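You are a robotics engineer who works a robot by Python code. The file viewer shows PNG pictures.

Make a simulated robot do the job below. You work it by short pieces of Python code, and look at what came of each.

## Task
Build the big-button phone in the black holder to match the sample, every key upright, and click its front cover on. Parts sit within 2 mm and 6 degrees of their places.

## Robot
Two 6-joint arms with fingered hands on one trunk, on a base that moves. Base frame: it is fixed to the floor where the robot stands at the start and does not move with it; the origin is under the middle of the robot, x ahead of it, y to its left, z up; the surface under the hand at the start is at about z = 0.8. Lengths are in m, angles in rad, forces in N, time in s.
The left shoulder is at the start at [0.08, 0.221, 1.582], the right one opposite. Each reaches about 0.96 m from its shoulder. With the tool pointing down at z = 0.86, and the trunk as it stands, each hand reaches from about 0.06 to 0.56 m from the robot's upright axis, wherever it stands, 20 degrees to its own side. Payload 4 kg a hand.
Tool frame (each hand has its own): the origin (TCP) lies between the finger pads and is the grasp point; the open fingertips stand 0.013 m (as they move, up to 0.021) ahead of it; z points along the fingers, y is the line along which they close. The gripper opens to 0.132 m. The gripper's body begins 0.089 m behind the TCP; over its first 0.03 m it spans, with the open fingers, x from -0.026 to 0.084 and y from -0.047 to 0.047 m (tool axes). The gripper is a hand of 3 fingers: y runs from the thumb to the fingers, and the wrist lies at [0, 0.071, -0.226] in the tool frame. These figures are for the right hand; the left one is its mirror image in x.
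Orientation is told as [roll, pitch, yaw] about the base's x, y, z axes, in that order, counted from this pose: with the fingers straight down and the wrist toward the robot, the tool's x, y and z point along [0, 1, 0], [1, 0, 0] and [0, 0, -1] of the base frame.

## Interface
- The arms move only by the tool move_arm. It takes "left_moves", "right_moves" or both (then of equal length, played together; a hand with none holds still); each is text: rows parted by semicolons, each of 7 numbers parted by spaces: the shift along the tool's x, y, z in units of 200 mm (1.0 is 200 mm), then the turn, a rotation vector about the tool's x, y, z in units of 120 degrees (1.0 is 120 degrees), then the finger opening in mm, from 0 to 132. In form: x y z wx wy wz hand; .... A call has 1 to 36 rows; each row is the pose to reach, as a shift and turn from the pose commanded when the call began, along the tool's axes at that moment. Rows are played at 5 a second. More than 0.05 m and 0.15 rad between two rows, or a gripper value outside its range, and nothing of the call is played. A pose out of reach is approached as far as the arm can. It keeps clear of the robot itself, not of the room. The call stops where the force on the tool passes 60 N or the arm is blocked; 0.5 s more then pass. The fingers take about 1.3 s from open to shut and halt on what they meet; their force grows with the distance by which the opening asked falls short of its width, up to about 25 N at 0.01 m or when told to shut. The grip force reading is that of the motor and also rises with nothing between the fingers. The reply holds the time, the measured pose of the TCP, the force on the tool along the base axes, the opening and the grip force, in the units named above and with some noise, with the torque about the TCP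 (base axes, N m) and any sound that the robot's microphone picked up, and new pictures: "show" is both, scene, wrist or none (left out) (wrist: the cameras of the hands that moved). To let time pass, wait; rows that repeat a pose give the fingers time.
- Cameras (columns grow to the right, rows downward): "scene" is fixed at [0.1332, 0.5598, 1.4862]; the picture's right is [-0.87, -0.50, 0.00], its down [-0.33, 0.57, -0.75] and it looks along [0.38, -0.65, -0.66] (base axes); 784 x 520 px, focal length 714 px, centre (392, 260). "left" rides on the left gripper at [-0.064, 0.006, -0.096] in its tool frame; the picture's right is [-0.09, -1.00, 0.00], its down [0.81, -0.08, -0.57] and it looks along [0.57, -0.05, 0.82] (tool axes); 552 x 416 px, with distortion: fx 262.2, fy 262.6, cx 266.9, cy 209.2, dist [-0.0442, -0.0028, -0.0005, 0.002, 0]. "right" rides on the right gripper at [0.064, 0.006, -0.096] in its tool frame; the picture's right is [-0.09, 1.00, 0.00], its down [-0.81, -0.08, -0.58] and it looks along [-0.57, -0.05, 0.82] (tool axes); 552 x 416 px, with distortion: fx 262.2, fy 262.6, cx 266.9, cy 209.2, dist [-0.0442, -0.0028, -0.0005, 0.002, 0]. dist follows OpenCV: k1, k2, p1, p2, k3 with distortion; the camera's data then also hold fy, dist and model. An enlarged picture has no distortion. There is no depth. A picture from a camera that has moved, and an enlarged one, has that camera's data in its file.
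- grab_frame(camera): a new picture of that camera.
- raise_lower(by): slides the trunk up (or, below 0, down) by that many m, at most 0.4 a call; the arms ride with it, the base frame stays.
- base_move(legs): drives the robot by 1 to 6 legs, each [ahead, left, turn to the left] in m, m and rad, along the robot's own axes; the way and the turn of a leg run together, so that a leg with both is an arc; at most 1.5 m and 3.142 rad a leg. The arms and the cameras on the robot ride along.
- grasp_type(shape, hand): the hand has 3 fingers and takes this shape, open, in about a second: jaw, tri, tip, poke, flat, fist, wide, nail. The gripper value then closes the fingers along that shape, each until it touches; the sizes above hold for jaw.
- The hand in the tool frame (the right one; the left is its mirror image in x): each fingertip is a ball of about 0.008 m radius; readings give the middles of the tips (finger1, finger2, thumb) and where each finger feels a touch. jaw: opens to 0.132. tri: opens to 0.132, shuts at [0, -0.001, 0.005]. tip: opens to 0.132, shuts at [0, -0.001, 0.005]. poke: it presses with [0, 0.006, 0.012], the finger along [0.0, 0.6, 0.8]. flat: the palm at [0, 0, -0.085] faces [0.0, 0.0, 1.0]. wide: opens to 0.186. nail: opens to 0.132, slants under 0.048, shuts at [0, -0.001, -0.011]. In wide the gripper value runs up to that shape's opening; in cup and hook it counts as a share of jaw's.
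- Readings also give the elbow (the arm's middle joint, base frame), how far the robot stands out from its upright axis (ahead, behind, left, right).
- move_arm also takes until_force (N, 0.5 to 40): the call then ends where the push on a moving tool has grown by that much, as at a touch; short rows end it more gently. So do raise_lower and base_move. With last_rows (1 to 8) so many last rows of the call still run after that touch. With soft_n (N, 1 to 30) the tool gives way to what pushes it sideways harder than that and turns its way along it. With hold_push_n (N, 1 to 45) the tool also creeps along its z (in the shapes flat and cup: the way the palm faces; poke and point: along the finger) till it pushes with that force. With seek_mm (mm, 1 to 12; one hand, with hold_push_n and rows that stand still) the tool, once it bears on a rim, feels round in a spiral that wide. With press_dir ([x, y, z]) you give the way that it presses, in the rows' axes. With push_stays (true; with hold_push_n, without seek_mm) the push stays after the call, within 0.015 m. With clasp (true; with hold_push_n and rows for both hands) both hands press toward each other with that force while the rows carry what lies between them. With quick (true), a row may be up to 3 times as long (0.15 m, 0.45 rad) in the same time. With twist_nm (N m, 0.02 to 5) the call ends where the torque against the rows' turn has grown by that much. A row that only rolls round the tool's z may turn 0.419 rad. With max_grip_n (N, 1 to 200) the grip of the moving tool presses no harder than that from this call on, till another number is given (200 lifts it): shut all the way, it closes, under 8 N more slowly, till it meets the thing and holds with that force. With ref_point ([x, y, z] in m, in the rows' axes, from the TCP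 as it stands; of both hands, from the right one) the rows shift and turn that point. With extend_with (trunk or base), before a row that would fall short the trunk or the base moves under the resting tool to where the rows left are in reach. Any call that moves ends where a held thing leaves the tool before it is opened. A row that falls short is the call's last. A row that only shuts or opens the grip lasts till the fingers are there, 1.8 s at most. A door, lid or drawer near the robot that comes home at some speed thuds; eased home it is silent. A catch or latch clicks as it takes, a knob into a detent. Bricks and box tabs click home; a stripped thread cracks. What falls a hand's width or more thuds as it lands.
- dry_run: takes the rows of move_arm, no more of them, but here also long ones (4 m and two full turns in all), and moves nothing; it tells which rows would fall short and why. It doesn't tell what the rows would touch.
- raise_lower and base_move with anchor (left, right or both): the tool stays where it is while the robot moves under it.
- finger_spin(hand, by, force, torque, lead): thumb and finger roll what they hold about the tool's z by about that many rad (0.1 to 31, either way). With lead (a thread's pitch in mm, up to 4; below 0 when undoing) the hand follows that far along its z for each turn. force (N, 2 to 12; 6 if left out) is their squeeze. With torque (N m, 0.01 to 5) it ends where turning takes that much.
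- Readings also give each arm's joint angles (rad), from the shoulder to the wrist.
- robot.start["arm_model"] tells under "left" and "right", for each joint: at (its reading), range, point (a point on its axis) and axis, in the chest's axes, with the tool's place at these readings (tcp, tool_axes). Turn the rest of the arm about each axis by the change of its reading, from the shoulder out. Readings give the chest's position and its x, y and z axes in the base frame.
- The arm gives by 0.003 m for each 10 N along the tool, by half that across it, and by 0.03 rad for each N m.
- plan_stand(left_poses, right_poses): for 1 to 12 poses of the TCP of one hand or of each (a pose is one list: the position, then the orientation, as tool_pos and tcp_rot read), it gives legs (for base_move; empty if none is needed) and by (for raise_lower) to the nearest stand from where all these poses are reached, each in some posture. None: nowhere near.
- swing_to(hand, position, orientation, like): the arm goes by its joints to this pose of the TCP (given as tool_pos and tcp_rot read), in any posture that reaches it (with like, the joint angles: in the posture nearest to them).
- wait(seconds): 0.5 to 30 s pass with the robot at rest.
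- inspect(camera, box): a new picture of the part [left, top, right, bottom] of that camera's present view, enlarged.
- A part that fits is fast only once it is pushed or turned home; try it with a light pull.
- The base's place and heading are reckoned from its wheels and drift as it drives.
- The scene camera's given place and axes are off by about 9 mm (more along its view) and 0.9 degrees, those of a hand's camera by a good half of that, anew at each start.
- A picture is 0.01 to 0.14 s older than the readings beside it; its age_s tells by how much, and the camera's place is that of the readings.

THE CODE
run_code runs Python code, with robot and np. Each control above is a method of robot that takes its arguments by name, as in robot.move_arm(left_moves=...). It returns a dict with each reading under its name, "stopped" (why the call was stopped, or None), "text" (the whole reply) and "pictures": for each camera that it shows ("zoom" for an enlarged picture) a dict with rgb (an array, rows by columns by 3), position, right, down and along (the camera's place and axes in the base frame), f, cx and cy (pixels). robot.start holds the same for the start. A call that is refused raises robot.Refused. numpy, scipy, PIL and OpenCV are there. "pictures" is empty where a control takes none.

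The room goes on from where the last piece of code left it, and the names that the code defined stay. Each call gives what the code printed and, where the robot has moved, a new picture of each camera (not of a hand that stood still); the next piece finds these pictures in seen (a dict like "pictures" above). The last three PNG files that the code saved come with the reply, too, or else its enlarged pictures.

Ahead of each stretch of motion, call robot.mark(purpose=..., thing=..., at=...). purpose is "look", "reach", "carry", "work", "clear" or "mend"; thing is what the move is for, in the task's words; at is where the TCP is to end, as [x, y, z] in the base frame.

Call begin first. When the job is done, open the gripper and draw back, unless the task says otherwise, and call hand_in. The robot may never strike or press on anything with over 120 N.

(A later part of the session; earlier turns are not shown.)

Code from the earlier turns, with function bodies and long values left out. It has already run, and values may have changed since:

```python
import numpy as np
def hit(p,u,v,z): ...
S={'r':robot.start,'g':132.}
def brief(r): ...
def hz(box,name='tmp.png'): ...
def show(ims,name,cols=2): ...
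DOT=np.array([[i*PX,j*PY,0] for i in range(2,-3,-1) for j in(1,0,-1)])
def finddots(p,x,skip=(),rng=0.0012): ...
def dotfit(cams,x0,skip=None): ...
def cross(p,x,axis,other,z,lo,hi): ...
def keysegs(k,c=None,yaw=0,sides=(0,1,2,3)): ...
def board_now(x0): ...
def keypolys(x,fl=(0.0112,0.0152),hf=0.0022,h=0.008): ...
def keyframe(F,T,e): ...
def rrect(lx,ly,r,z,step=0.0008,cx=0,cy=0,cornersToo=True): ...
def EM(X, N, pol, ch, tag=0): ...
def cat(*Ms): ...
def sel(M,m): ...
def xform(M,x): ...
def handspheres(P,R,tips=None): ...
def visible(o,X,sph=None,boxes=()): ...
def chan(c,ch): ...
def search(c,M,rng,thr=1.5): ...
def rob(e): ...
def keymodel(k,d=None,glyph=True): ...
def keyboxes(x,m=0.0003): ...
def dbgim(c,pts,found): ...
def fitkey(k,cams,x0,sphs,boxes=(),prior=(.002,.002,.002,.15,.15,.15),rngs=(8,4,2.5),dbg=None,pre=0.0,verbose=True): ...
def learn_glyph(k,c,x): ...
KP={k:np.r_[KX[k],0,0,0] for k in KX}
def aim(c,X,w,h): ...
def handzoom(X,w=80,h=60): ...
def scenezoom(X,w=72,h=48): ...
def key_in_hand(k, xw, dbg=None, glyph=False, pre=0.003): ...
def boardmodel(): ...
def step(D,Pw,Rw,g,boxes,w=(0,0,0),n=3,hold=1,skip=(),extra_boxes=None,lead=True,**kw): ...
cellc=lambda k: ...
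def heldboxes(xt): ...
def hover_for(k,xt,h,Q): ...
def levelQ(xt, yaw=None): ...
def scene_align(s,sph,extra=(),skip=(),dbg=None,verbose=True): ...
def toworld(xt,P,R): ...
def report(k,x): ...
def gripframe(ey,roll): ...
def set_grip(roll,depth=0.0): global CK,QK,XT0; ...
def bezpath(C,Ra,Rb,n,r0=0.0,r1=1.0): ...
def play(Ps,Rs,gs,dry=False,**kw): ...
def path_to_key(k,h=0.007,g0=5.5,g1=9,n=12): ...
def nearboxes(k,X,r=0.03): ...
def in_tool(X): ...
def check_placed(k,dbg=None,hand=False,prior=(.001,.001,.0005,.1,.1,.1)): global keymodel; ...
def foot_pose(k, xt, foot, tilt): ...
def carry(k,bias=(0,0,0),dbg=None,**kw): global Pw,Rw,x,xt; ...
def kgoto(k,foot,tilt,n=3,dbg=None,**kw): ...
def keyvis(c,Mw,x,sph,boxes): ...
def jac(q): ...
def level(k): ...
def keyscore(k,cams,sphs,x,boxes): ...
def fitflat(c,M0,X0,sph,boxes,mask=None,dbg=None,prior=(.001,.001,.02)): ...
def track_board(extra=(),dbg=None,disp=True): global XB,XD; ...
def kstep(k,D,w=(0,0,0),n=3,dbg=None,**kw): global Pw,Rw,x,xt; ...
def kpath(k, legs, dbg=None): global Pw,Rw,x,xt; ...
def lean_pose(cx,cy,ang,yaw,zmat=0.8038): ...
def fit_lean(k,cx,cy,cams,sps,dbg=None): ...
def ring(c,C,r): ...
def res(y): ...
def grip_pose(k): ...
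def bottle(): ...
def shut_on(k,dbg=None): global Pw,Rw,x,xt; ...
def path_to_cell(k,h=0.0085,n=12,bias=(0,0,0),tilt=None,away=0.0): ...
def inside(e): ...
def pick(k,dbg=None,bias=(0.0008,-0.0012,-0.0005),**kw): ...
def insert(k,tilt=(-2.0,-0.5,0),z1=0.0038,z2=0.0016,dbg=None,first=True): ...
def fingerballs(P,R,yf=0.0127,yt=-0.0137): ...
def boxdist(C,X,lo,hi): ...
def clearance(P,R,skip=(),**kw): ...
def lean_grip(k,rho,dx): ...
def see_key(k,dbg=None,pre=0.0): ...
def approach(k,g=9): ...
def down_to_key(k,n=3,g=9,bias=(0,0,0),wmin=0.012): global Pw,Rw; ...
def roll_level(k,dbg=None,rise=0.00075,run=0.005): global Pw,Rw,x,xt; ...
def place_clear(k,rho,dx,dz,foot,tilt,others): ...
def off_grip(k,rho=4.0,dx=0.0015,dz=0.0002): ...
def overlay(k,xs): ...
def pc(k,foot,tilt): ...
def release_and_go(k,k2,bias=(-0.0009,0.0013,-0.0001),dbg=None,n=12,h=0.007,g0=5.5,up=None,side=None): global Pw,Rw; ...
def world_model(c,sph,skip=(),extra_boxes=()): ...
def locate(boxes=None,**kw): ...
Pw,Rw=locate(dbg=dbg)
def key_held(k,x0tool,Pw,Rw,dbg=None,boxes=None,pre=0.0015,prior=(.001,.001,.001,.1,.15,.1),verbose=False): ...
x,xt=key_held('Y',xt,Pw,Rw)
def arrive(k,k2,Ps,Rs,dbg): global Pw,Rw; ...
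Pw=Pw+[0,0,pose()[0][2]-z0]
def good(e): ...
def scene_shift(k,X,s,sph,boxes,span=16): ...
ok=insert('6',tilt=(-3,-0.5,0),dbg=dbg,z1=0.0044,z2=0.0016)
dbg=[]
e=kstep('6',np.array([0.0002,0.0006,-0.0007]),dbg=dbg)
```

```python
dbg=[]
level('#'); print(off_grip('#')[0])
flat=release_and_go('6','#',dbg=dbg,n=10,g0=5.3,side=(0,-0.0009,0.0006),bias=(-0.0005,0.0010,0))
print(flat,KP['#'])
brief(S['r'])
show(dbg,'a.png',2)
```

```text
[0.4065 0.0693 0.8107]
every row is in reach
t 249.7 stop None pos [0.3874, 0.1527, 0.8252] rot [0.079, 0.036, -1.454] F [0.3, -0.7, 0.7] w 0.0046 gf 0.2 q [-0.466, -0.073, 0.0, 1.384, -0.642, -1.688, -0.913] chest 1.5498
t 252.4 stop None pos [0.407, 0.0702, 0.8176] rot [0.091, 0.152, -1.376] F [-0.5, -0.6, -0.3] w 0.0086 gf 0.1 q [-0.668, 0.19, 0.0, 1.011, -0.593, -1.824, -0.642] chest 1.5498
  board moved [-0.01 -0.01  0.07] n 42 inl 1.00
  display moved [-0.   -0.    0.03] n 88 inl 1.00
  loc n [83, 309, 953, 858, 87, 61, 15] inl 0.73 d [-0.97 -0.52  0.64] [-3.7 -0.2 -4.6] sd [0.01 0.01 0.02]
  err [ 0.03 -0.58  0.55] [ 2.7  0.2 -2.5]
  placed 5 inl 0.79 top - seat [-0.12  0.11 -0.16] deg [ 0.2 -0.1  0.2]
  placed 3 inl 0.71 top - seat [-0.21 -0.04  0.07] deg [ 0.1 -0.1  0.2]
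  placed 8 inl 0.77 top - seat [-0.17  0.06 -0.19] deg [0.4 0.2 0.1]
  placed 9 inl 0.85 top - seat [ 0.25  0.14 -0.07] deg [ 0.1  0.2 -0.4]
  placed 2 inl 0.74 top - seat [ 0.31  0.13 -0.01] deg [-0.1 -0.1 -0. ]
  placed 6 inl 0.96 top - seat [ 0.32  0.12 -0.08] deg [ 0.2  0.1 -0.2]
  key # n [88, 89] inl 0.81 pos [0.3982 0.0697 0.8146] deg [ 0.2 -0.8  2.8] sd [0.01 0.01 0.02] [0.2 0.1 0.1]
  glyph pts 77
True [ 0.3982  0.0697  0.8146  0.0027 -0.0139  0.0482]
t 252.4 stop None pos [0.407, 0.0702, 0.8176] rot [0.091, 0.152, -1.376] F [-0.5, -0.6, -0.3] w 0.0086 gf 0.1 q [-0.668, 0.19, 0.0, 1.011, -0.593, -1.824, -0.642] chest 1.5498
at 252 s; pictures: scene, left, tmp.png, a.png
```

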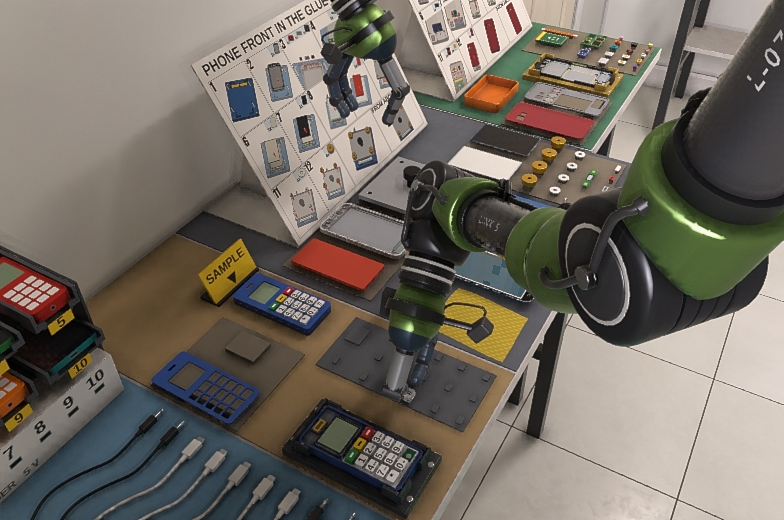

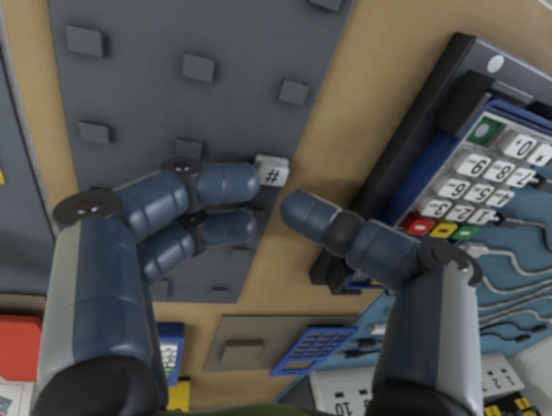

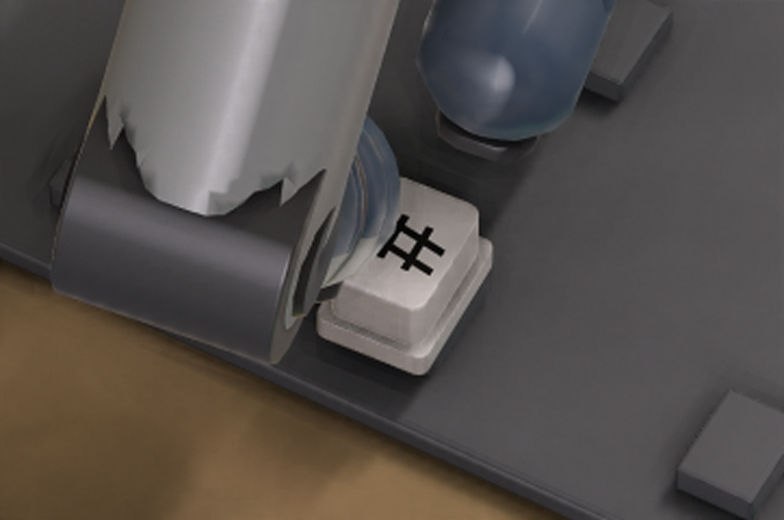

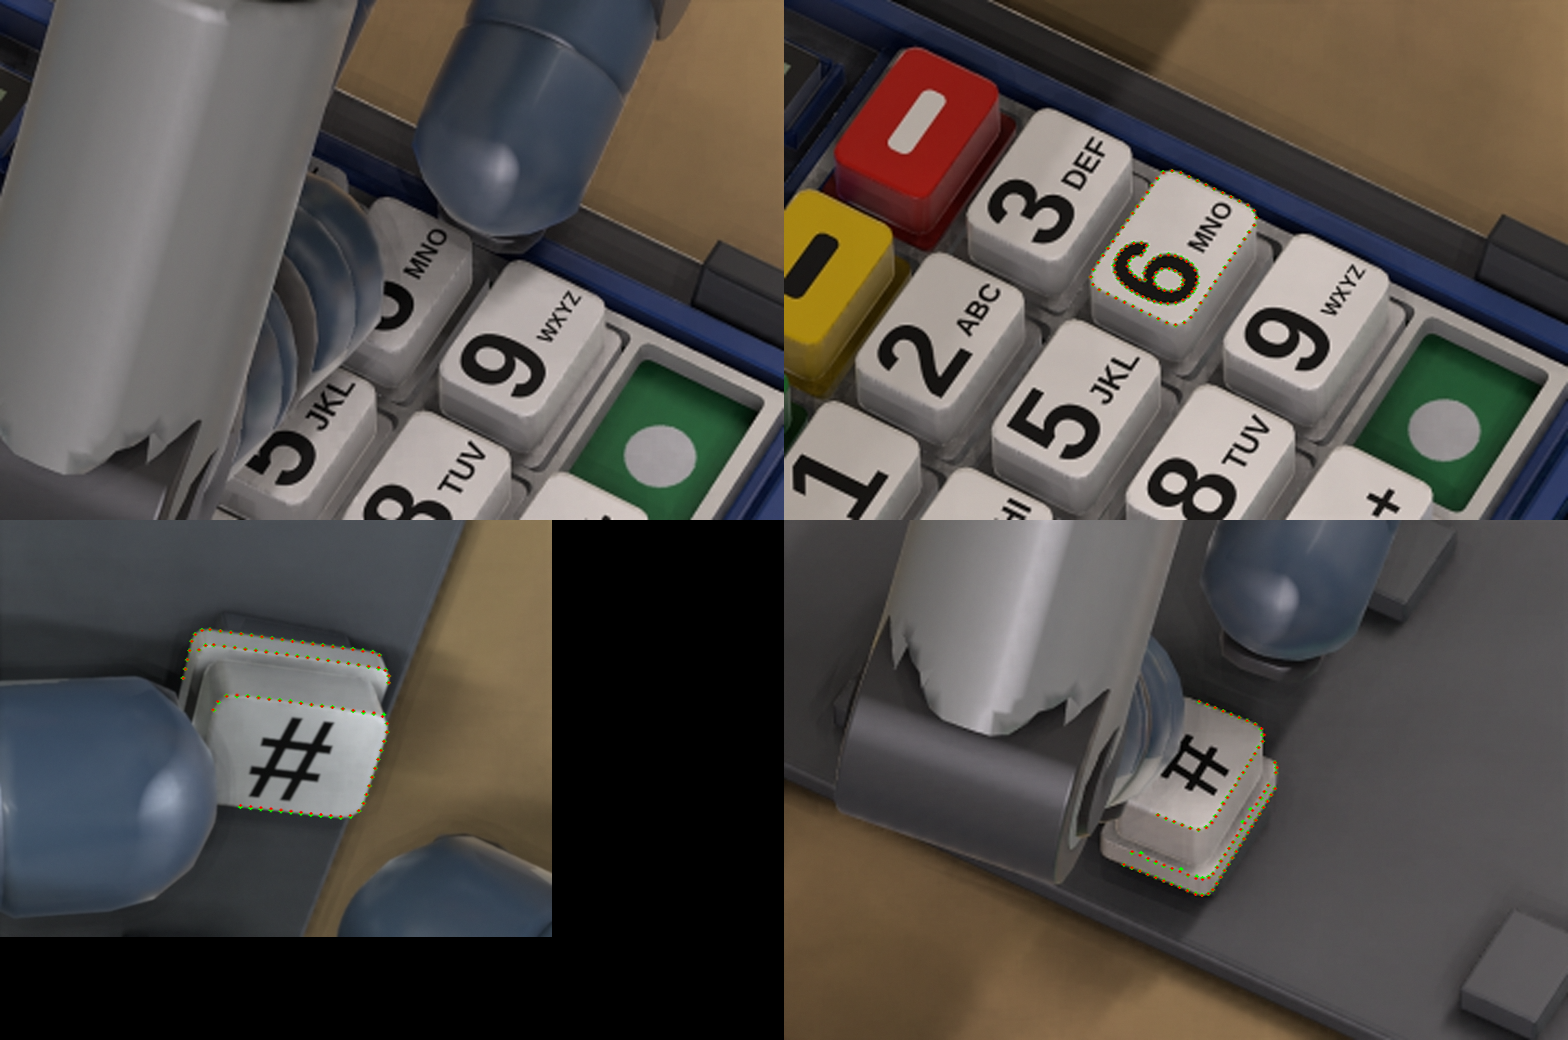

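```python
HOLDBOX=[[170,80,330,200],[170,215,330,335],[200,120,320,210],[130,140,250,230],[270,120,390,210],[0,20,160,140],[0,140,160,260]]
dbg=[]
level('#'); print(off_grip('#')[0])
if approach('#') and shut_on('#',dbg):
    ok=carry('#',bias=(0.0,-0.0012,-0.0003),dbg=dbg,n=10,h=0.0103,tilt=np.radians([-5,-0.5,0]))
    print(ok)
brief(S['r'])
show(dbg,'a.png',2)
```

```text
[0.4063 0.0693 0.8107]
t 253.2 stop None pos [0.408, 0.0693, 0.8091] rot [0.091, 0.152, -1.376] F [-0.6, -0.9, -0.2] w 0.0086 gf 0.1 q [-0.668, 0.208, 0.0, 0.962, -0.588, -1.798, -0.623] chest 1.5498
  tips [[-0.0116, 0.0124, -0.0104], [0.0117, 0.0122, -0.0109], [0.0005, -0.0145, -0.012]] touch None []
  loc n [163, 217, 864, 758, 57, 60, 13] inl 0.78 d [-1.93 -0.14  0.98] [-2.  -0.4 -4.6] sd [0.01 0.01 0.02]
  asked [ 0.25 -0.29 -7.45] [0. 0. 0.] got [ 0.04 -0.52 -8.16] [ 1.8 -0.2 -0. ]
  hand - grip pose [-0.25 -0.15 -0.61] [ 0.3 -0.   0.1]
t 254.1 stop None pos [0.4081, 0.0694, 0.8095] rot [0.091, 0.152, -1.376] F [0.3, 0.4, 1.1] w 0.0017 gf 3.2 q [-0.668, 0.206, 0.0, 0.963, -0.59, -1.799, -0.625] chest 1.5498
  tips [[-0.0122, 0.0108, -0.0117], [0.0122, 0.0072, -0.0117], [-0.0001, -0.0101, -0.0119]] touch [[-0.0068, 0.006, -0.0038], None, [-0.0046, -0.0079, -0.0016]] []
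  loc n [252, 900, 773, 63, 63, 14] inl 0.78 d [-1.83  0.02  0.78] [-2.3 -0.6 -4.9] sd [0.01 0.01 0.02]
  key # n [141, 96] inl 0.88 pos [0.3983 0.0691 0.815 ] deg [-0.   3.1  2. ] sd [0.01 0.01 0.02] [0.2 0.1 0.1]
  in tool [-7.42 -1.89 -5.16] depth step -0.31 cameras differ mm [-0.01 -0.03]
  held True ok True
every row is in reach
t 256.4 stop None pos [0.3613, 0.15, 0.8356] rot [0.134, 0.057, -1.417] F [-0.5, 0.3, -0.2] w 0.0009 gf 2.9 q [-0.541, -0.148, 0.0, 1.478, -0.646, -1.745, -0.808] chest 1.5498
  held True [[-0.0083, 0.0055, -0.003], None, [-0.005, -0.0078, -0.0024]]
  loc n [162, 329, 148, 252, 75, 50] inl 0.83 d [-1.14  0.04  0.39] [-3.8 -0.5 -3.2] sd [0.02 0.01 0.02]
  err [-1.05 -1.05  0.67] [3.6 5.5 1.9]
  key # n [142, 70] inl 0.88 pos [0.352  0.1503 0.8396] deg [-1.4 -0.6 -0.2] sd [0.01 0.01 0.02] [0.2 0.1 0.1]
  in tool [-7.51 -1.66 -4.52] depth step 0.74 cameras differ mm [-0.05 -0.02]
  foot - cell [-0.99 -2.18 10.04] deg [-1.3 -0.7 -0.3]
True
t 256.4 stop None pos [0.3613, 0.15, 0.8356] rot [0.134, 0.057, -1.417] F [-0.5, 0.3, -0.2] w 0.0009 gf 2.9 q [-0.541, -0.148, 0.0, 1.478, -0.646, -1.745, -0.808] chest 1.5498
at 256 s; pictures: scene, left, tmp.png, a.png
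```

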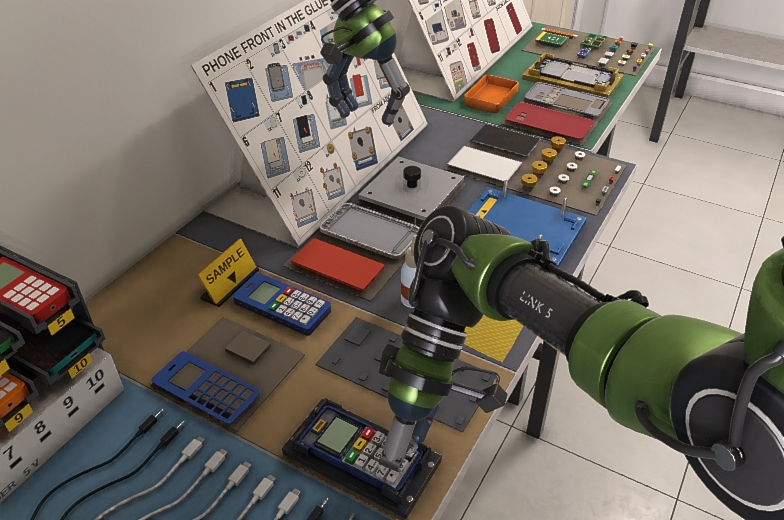

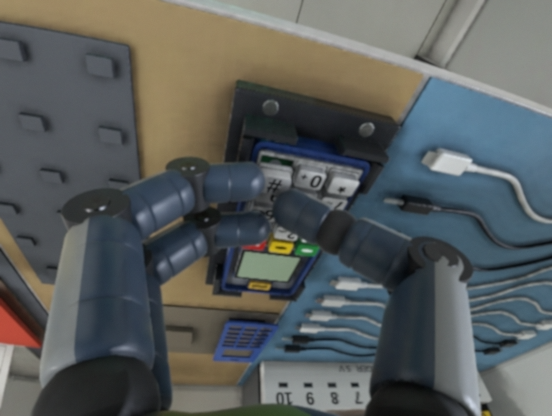

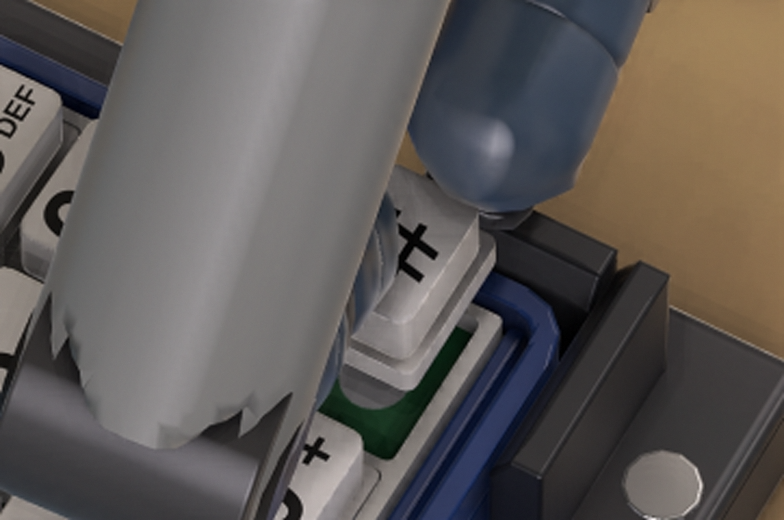

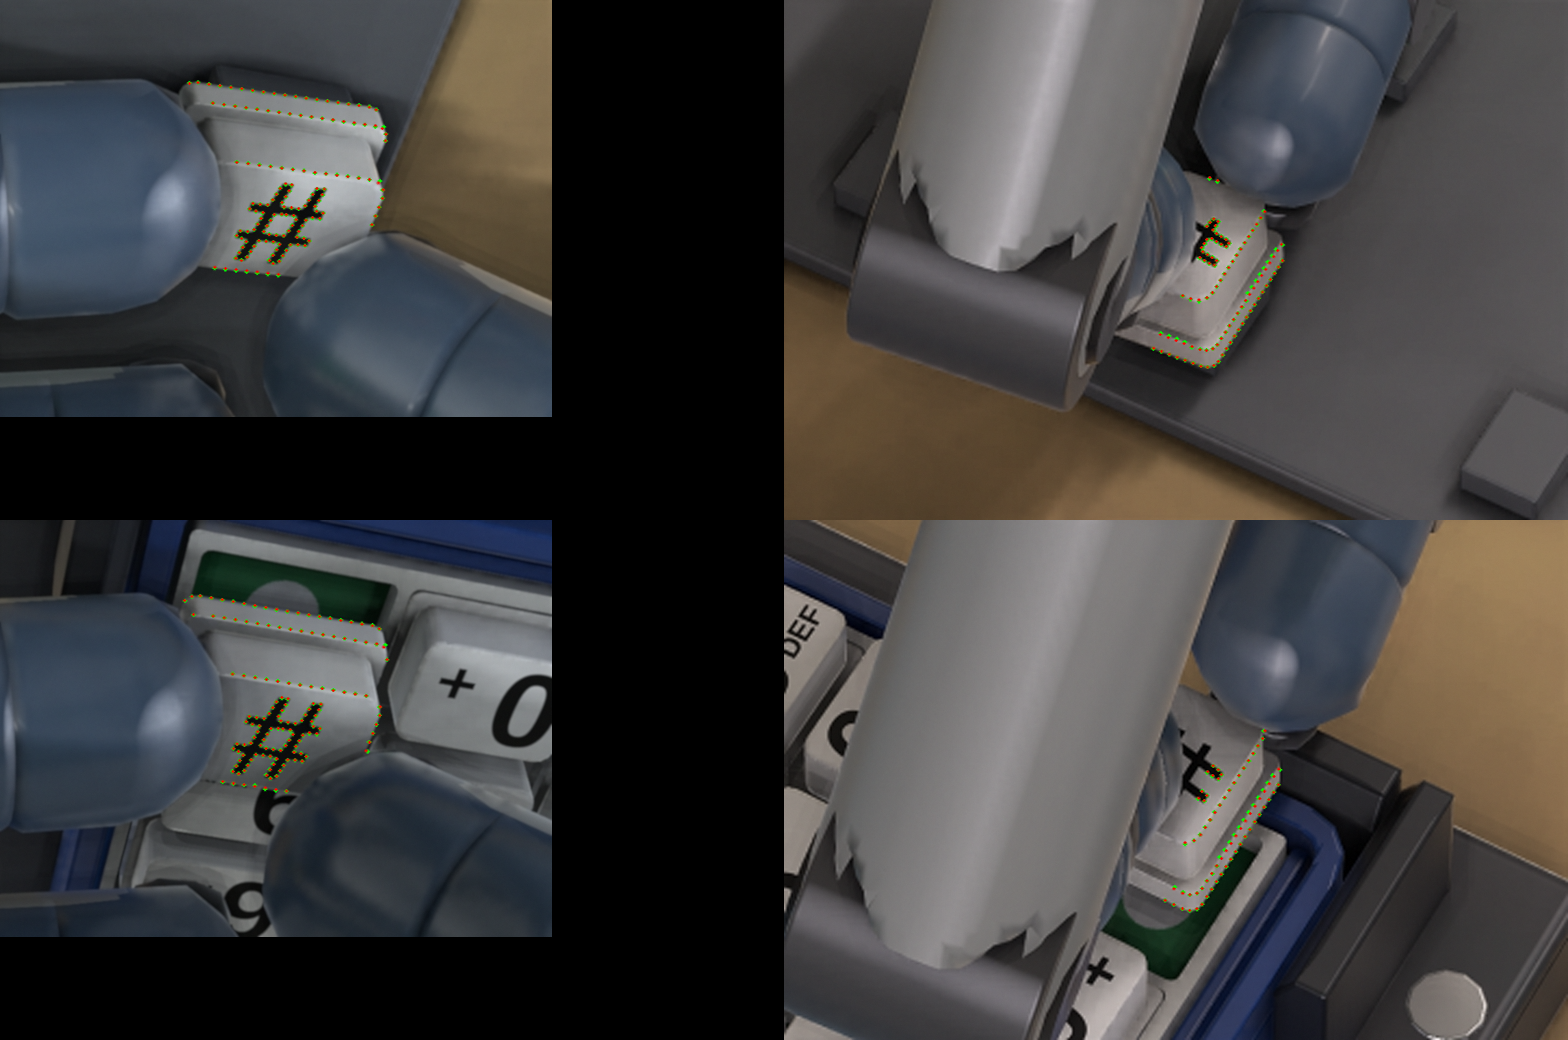

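```python
dbg=[]
ok=insert('#',tilt=(-4.5,-0.5,0),dbg=dbg,z1=0.0044,z2=0.0016)
print(ok)
brief(S['r'])
if dbg: show(dbg,'a.png',2)
```

```text
t 257.4 stop None pos [0.362, 0.152, 0.8298] rot [0.135, -0.001, -1.418] F [0.6, -1.3, 0.0] w 0.0009 gf 2.8 q [-0.499, -0.166, 0.0, 1.492, -0.613, -1.686, -0.826] chest 1.5498
  tips [[-0.0122, 0.0107, -0.0104], [0.0121, 0.0061, -0.0119], [-0.0007, -0.0101, -0.0109]] touch [[-0.0079, 0.0052, -0.0037], None, [-0.0046, -0.008, -0.0009]] []
  board moved [0. 0. 0.] n 0 inl 0.00
  loc n [122, 478, 124, 185, 76, 49] inl 0.84 d [-0.92  0.4   0.35] [-2.5  4.  -1. ] sd [0.02 0.01 0.02]
  asked [ 0.85  1.79 -5.64] got [ 0.92  2.37 -5.84]
  by the old grip:  foot - cell [-0.05 -0.06  4.16] deg [-4.5 -1.  -0.2]
  key # n [141, 70] inl 0.82 pos [0.3529 0.1528 0.8336] deg [-5.1 -0.6 -0.3] sd [0.02 0.01 0.03] [0.3 0.1 0.1]
  in tool [-7.52 -1.66 -4.5 ] depth step -0.01 cameras differ mm [-0.1  -0.18]
  foot - cell [-0.09 -0.13  4.14] deg [-5.  -0.7 -0.4]
  corners z [4.8 3.4 4.9 3.5]
t 258.4 stop None pos [0.3631, 0.1529, 0.8265] rot [0.135, 0.0, -1.418] F [-1.3, 0.0, 1.2] w 0.0006 gf 3.0 q [-0.497, -0.162, 0.0, 1.482, -0.614, -1.679, -0.824] chest 1.551
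  tips [[-0.0122, 0.0107, -0.0104], [0.0121, 0.0061, -0.0119], [-0.0007, -0.0101, -0.0109]] touch [[-0.0067, 0.0061, -0.0025], None, [-0.0042, -0.0078, -0.002]] []
  board moved [0. 0. 0.] n 0 inl 0.00
  loc n [115, 506, 117, 169, 73, 50] inl 0.81 d [-1.35 -0.15  1.66] [-3.4  3.   0.2] sd [0.02 0.01 0.02]
  asked [ 0.08  0.41 -2.64] got [ 0.67  0.34 -2.  ]
  by the old grip:  foot - cell [0.58 0.21 2.14] deg [-5.  -0.8 -0.3]
  key # n [128, 36] inl 0.91 pos [0.3533 0.1532 0.8322] deg [-4.9 -1.3 -0.6] sd [0.02 0.01 0.03] [0.3 0.2 0.2]
  in tool [-7.72 -1.71 -5.1 ] depth step -0.50 cameras differ mm [0.67 1.18]
  foot - cell [0.38 0.23 2.7 ] deg [-4.8 -1.4 -0.6]
  corners z [3.2 1.9 3.5 2.2]
False
t 258.4 stop None pos [0.3631, 0.1529, 0.8265] rot [0.135, 0.0, -1.418] F [-1.3, 0.0, 1.2] w 0.0006 gf 3.0 q [-0.497, -0.162, 0.0, 1.482, -0.614, -1.679, -0.824] chest 1.551
at 258 s; pictures: scene, left, tmp.png, a.png
```

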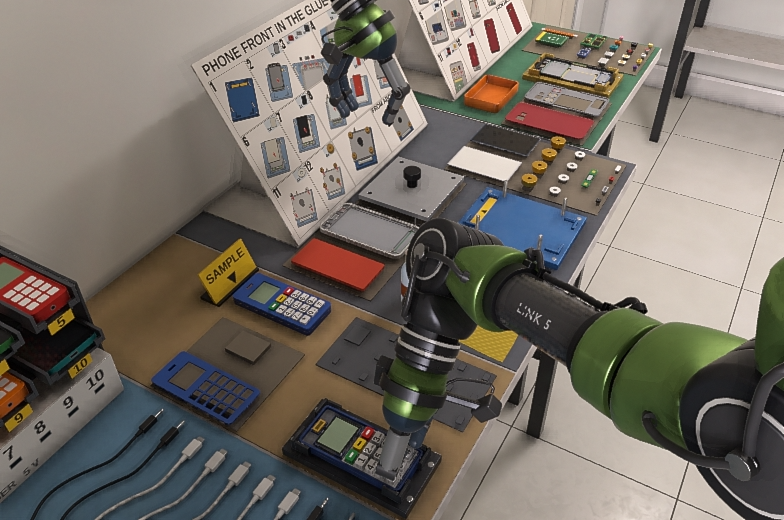

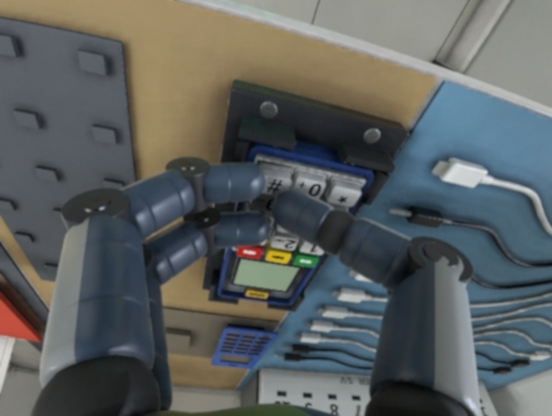

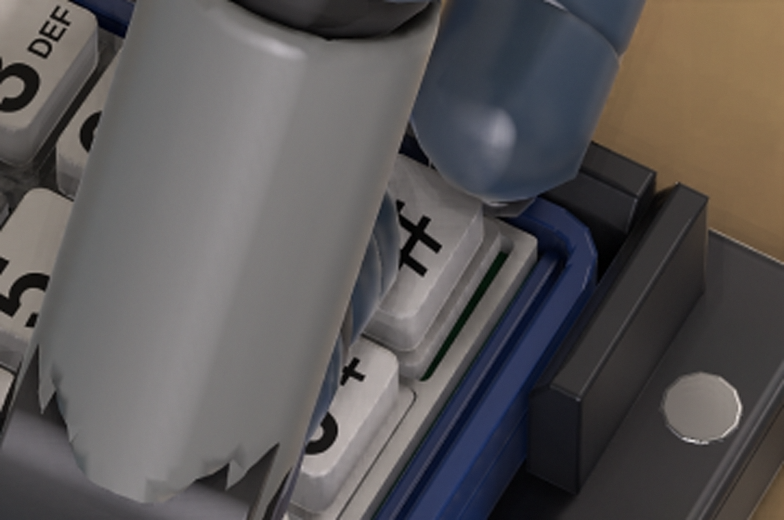

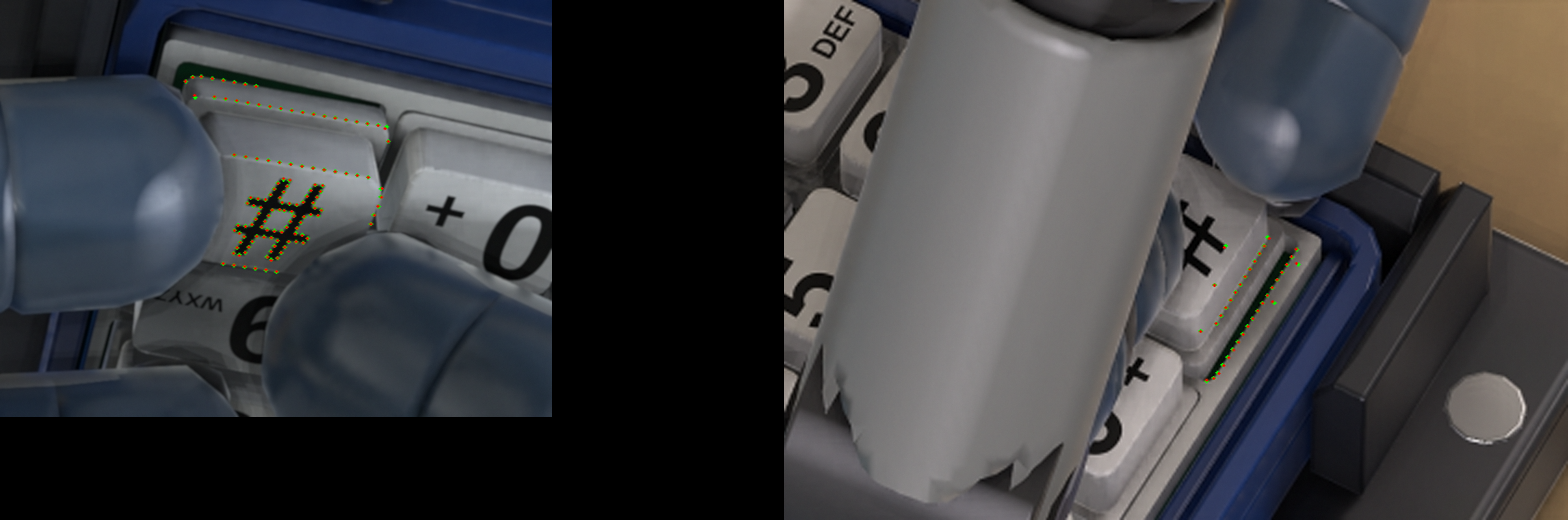

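```python
xt[:3]=np.array([-7.52,-1.68,-4.5])*1e-3
x=toworld(xt,Pw,Rw);report('#',x)
dbg=[]
z=np.zeros(3)
e=kpath('#',[(np.array([-0.0004,0,0.0001]),z),(np.array([-0.00055,0,-0.0002]),z),(np.array([-0.00055,0.0,-0.0008]),z)],dbg)
print(inside(e))
show(dbg,'a.png',2)
```

```text
foot - cell [0.66 0.24 2.14] deg [-4.8 -1.4 -0.6]
t 259.4 stop None pos [0.3637, 0.1524, 0.8263] rot [0.135, 0.0, -1.418] F [0.8, -0.9, 2.5] w 0.001 gf 3.1 q [-0.497, -0.164, 0.0, 1.48, -0.614, -1.677, -0.822] chest 1.551
  tips [[-0.0122, 0.0107, -0.0104], [0.0121, 0.0061, -0.0119], [0.0007, -0.0099, -0.0116]] touch [[-0.008, 0.006, -0.0023], None, [-0.004, -0.0072, -0.0026]] []
  board moved [0. 0. 0.] n 0 inl 0.00
  loc n [95, 527, 93, 144, 68, 49] inl 0.81 d [-2.64  0.51  1.24] [-1.4  2.9  0.2] sd [0.02 0.01 0.02]
  asked [-0.55  0.   -0.8 ] got [-0.69  0.16 -0.62]
  by the old grip:  foot - cell [-0.02  0.41  1.52] deg [-4.7 -1.4 -0.6]
  key # n [115, 42] inl 0.87 pos [0.3531 0.1527 0.8313] deg [-1.6 -0.6 -0.6] sd [0.02 0.01 0.03] [0.3 0.2 0.2]
  in tool [-7.3  -1.02 -4.71] depth step 0.00 cameras differ mm [0. 0.]
  foot - cell [0.17 0.24 1.73] deg [-1.5 -0.7 -0.7]
  corners z [1.9 1.4 2.  1.6]
True
at 259 s; pictures: scene, tmp.png, a.png
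```

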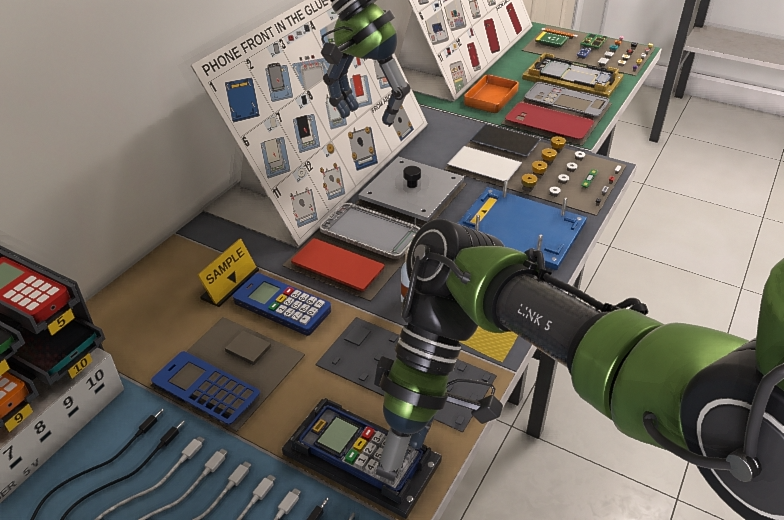

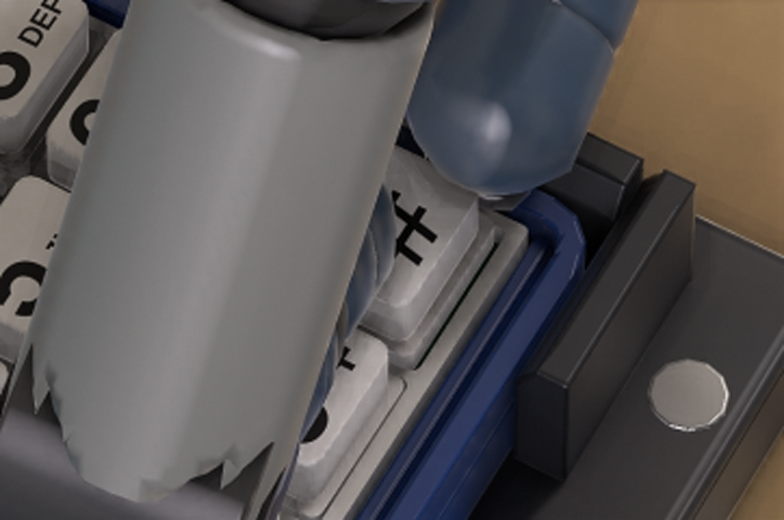

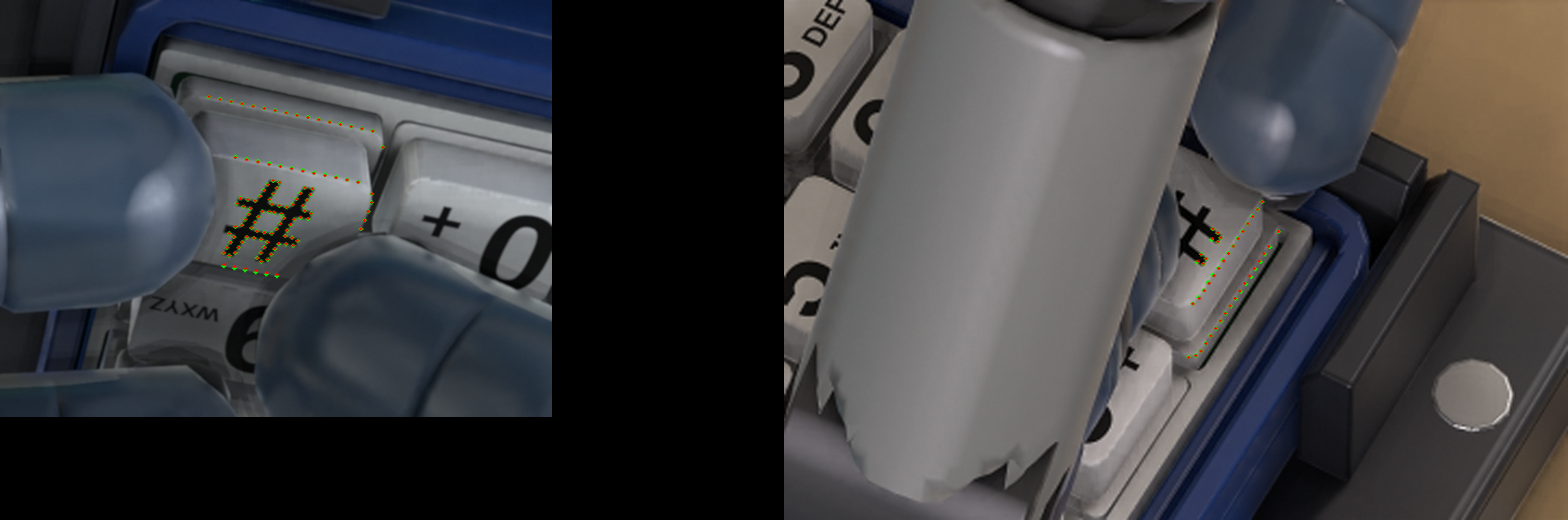

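```python
a=scenezoom(cellc('#'),30,20)['rgb']
b=hz([250,150,310,195])
b=b['rgb'] if isinstance(b,dict) else b
c=scenezoom(np.array([0.628,0.186,0.812]),130,86)['rgb']
d=scenezoom(np.array([0.62,0.0154,0.815]),130,86)['rgb']
show([a,b,c,d],'a.png',2)
```

```text
at 259 s; pictures: tmp.png, a.png
```

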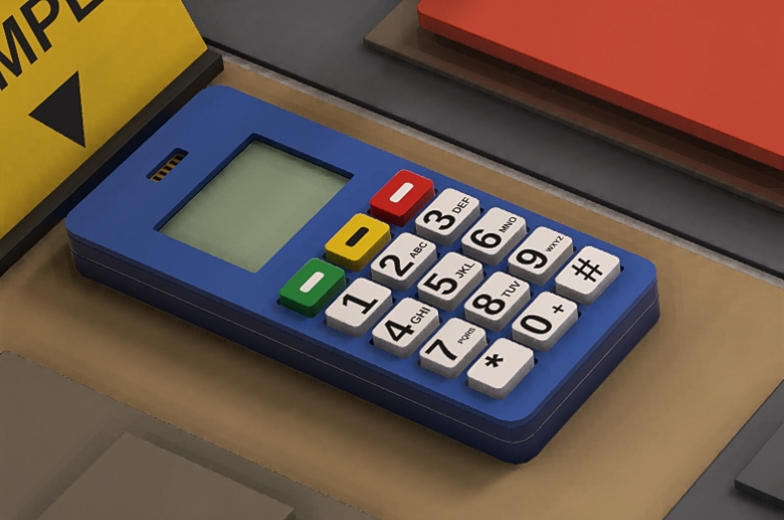

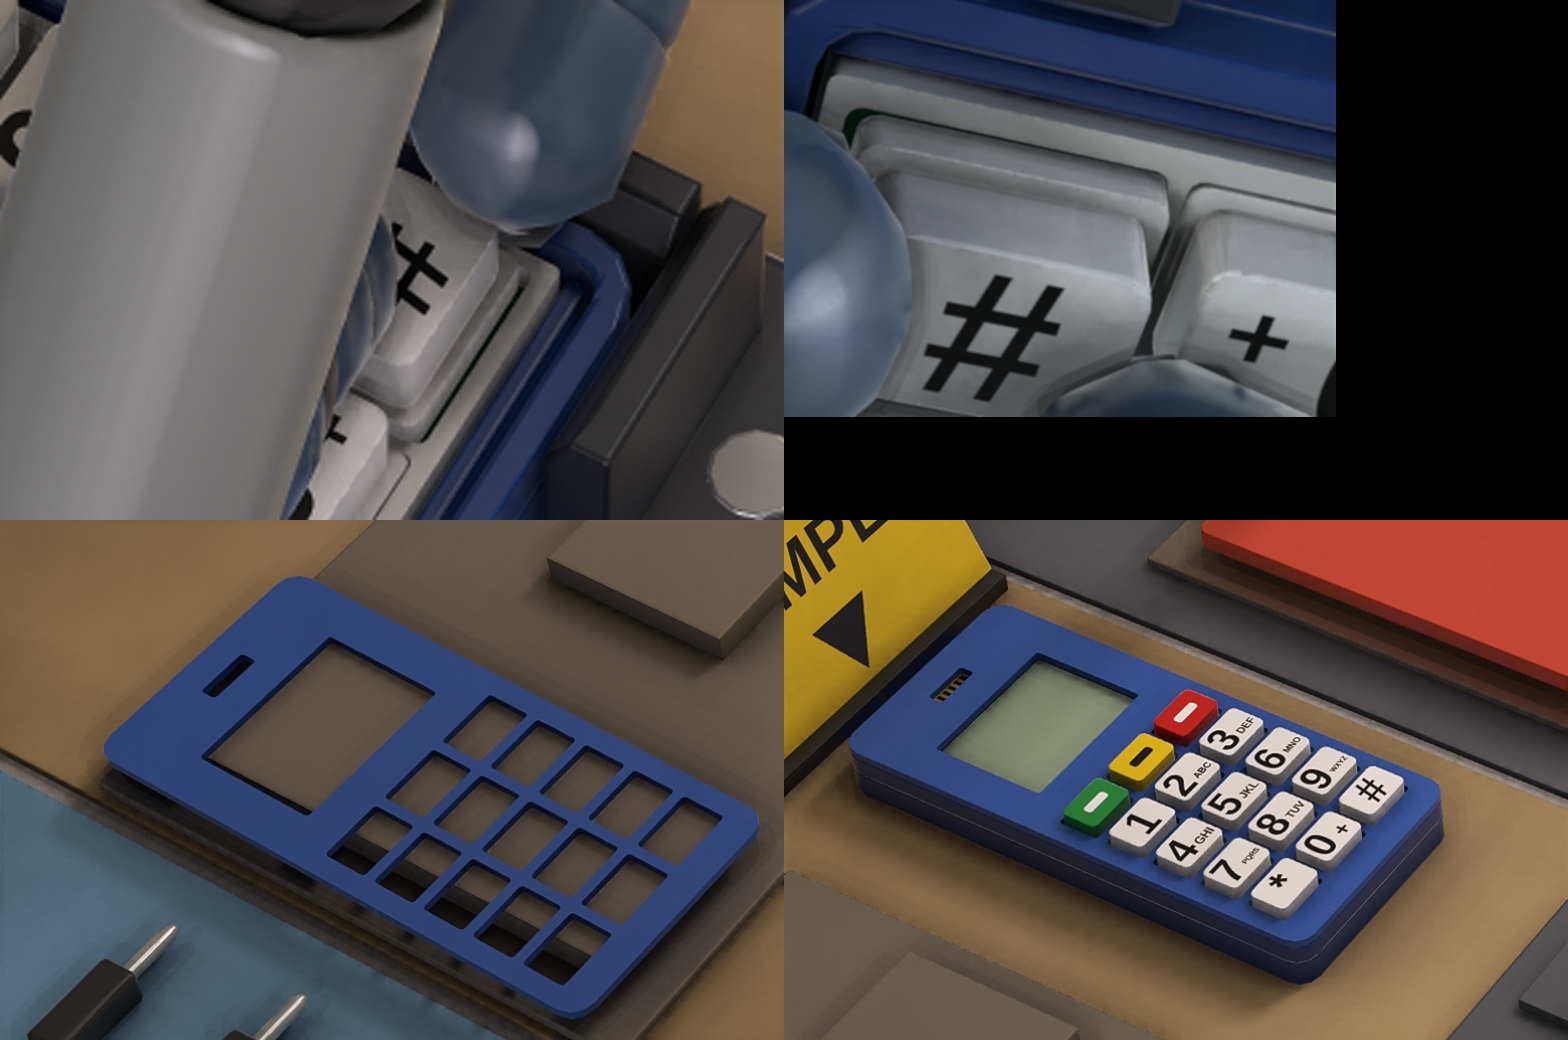

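```python
def gam(im,g=0.55):return (255*(im/255.)**g).astype(np.uint8)
ims=[gam(scenezoom(np.array(p),54,36)['rgb']) for p in [(0.675,0.21,0.81),(0.63,0.21,0.81),(0.585,0.21,0.81),(0.575,0.17,0.81)]]
show(ims,'a.png',2)
```

```text
at 259 s; pictures: tmp.png, a.png
```

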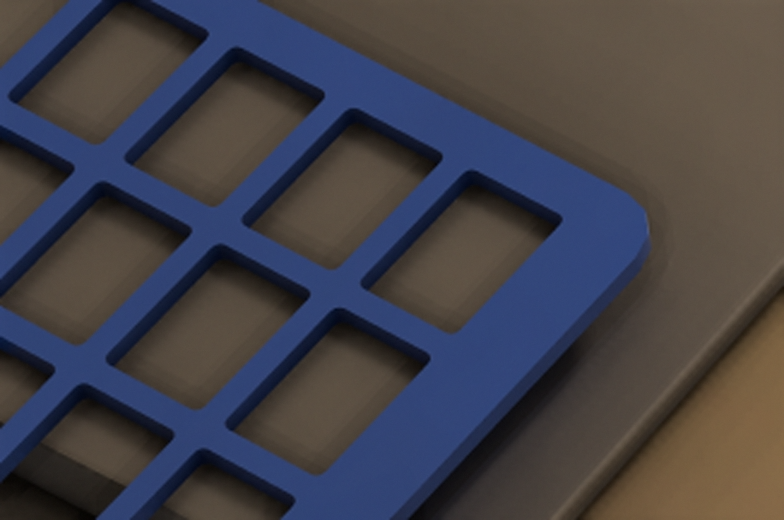

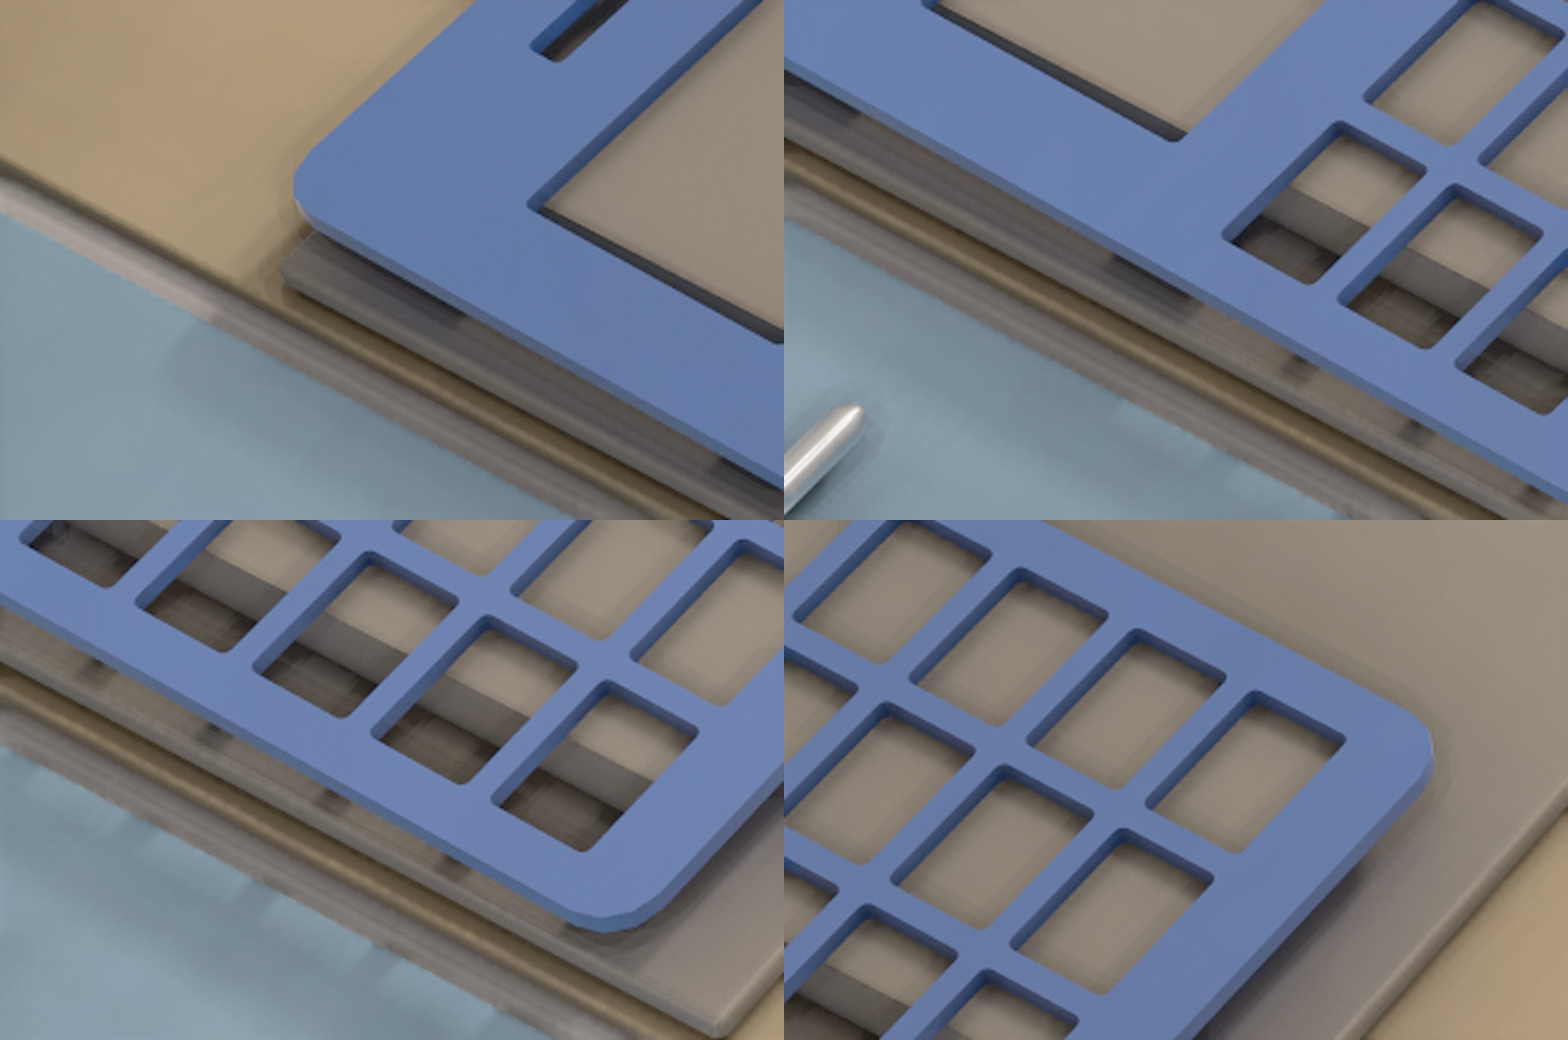

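```python
_chan0=chan
def chan(c,ch):
    key='_ch%d'%ch
    if key not in c:
        I=c['rgb'].astype(float)
        c[key]=I.mean(2) if ch==3 else (I[...,2]-I[...,0]) if ch==4 else (150*(I[...,2]-I[...,0])/(I[...,2]+I[...,0]+12)) if ch==5 else I[...,ch]
    return c[key]
cv_=scenezoom(np.array([0.628,0.186,0.812]),130,86)
for nm,(u,v) in dict(tl=(105,225),tr=(300,52),br=(762,295),bl=(570,500),w1=(330,117),w2=(437,171),w3=(308,295),w4=(201,239),s1=(245,134),s2=(210,178),h1=(490,175),h2=(723,297),h3=(567,466),h4=(326,334)).items():
    print(nm,hit(cv_,u,v,0.812).round(4))
print(np.diff(DOT[[0,3]],axis=0)*1e3,np.diff(DOT[[0,1]],axis=0)*1e3)
```

```text
tl [0.6877 0.208  0.812 ]
tr [0.6858 0.152  0.812 ]
br [0.5584 0.1553 0.812 ]
bl [0.5595 0.2138 0.812 ]
w1 [0.6675 0.1627 0.812 ]
w2 [0.6378 0.1629 0.812 ]
w3 [0.6386 0.201  0.812 ]
w4 [0.6679 0.2009 0.812 ]
s1 [0.6799 0.1752 0.812 ]
s2 [0.6778 0.1878 0.812 ]
h1 [0.6275 0.1582 0.812 ]
h2 [0.565  0.1596 0.812 ]
h3 [0.5653 0.2078 0.812 ]
h4 [0.6286 0.2067 0.812 ]
[[-13.02   0.     0.  ]] [[  0.   -17.05   0.  ]]
at 259 s; pictures: tmp.png
```

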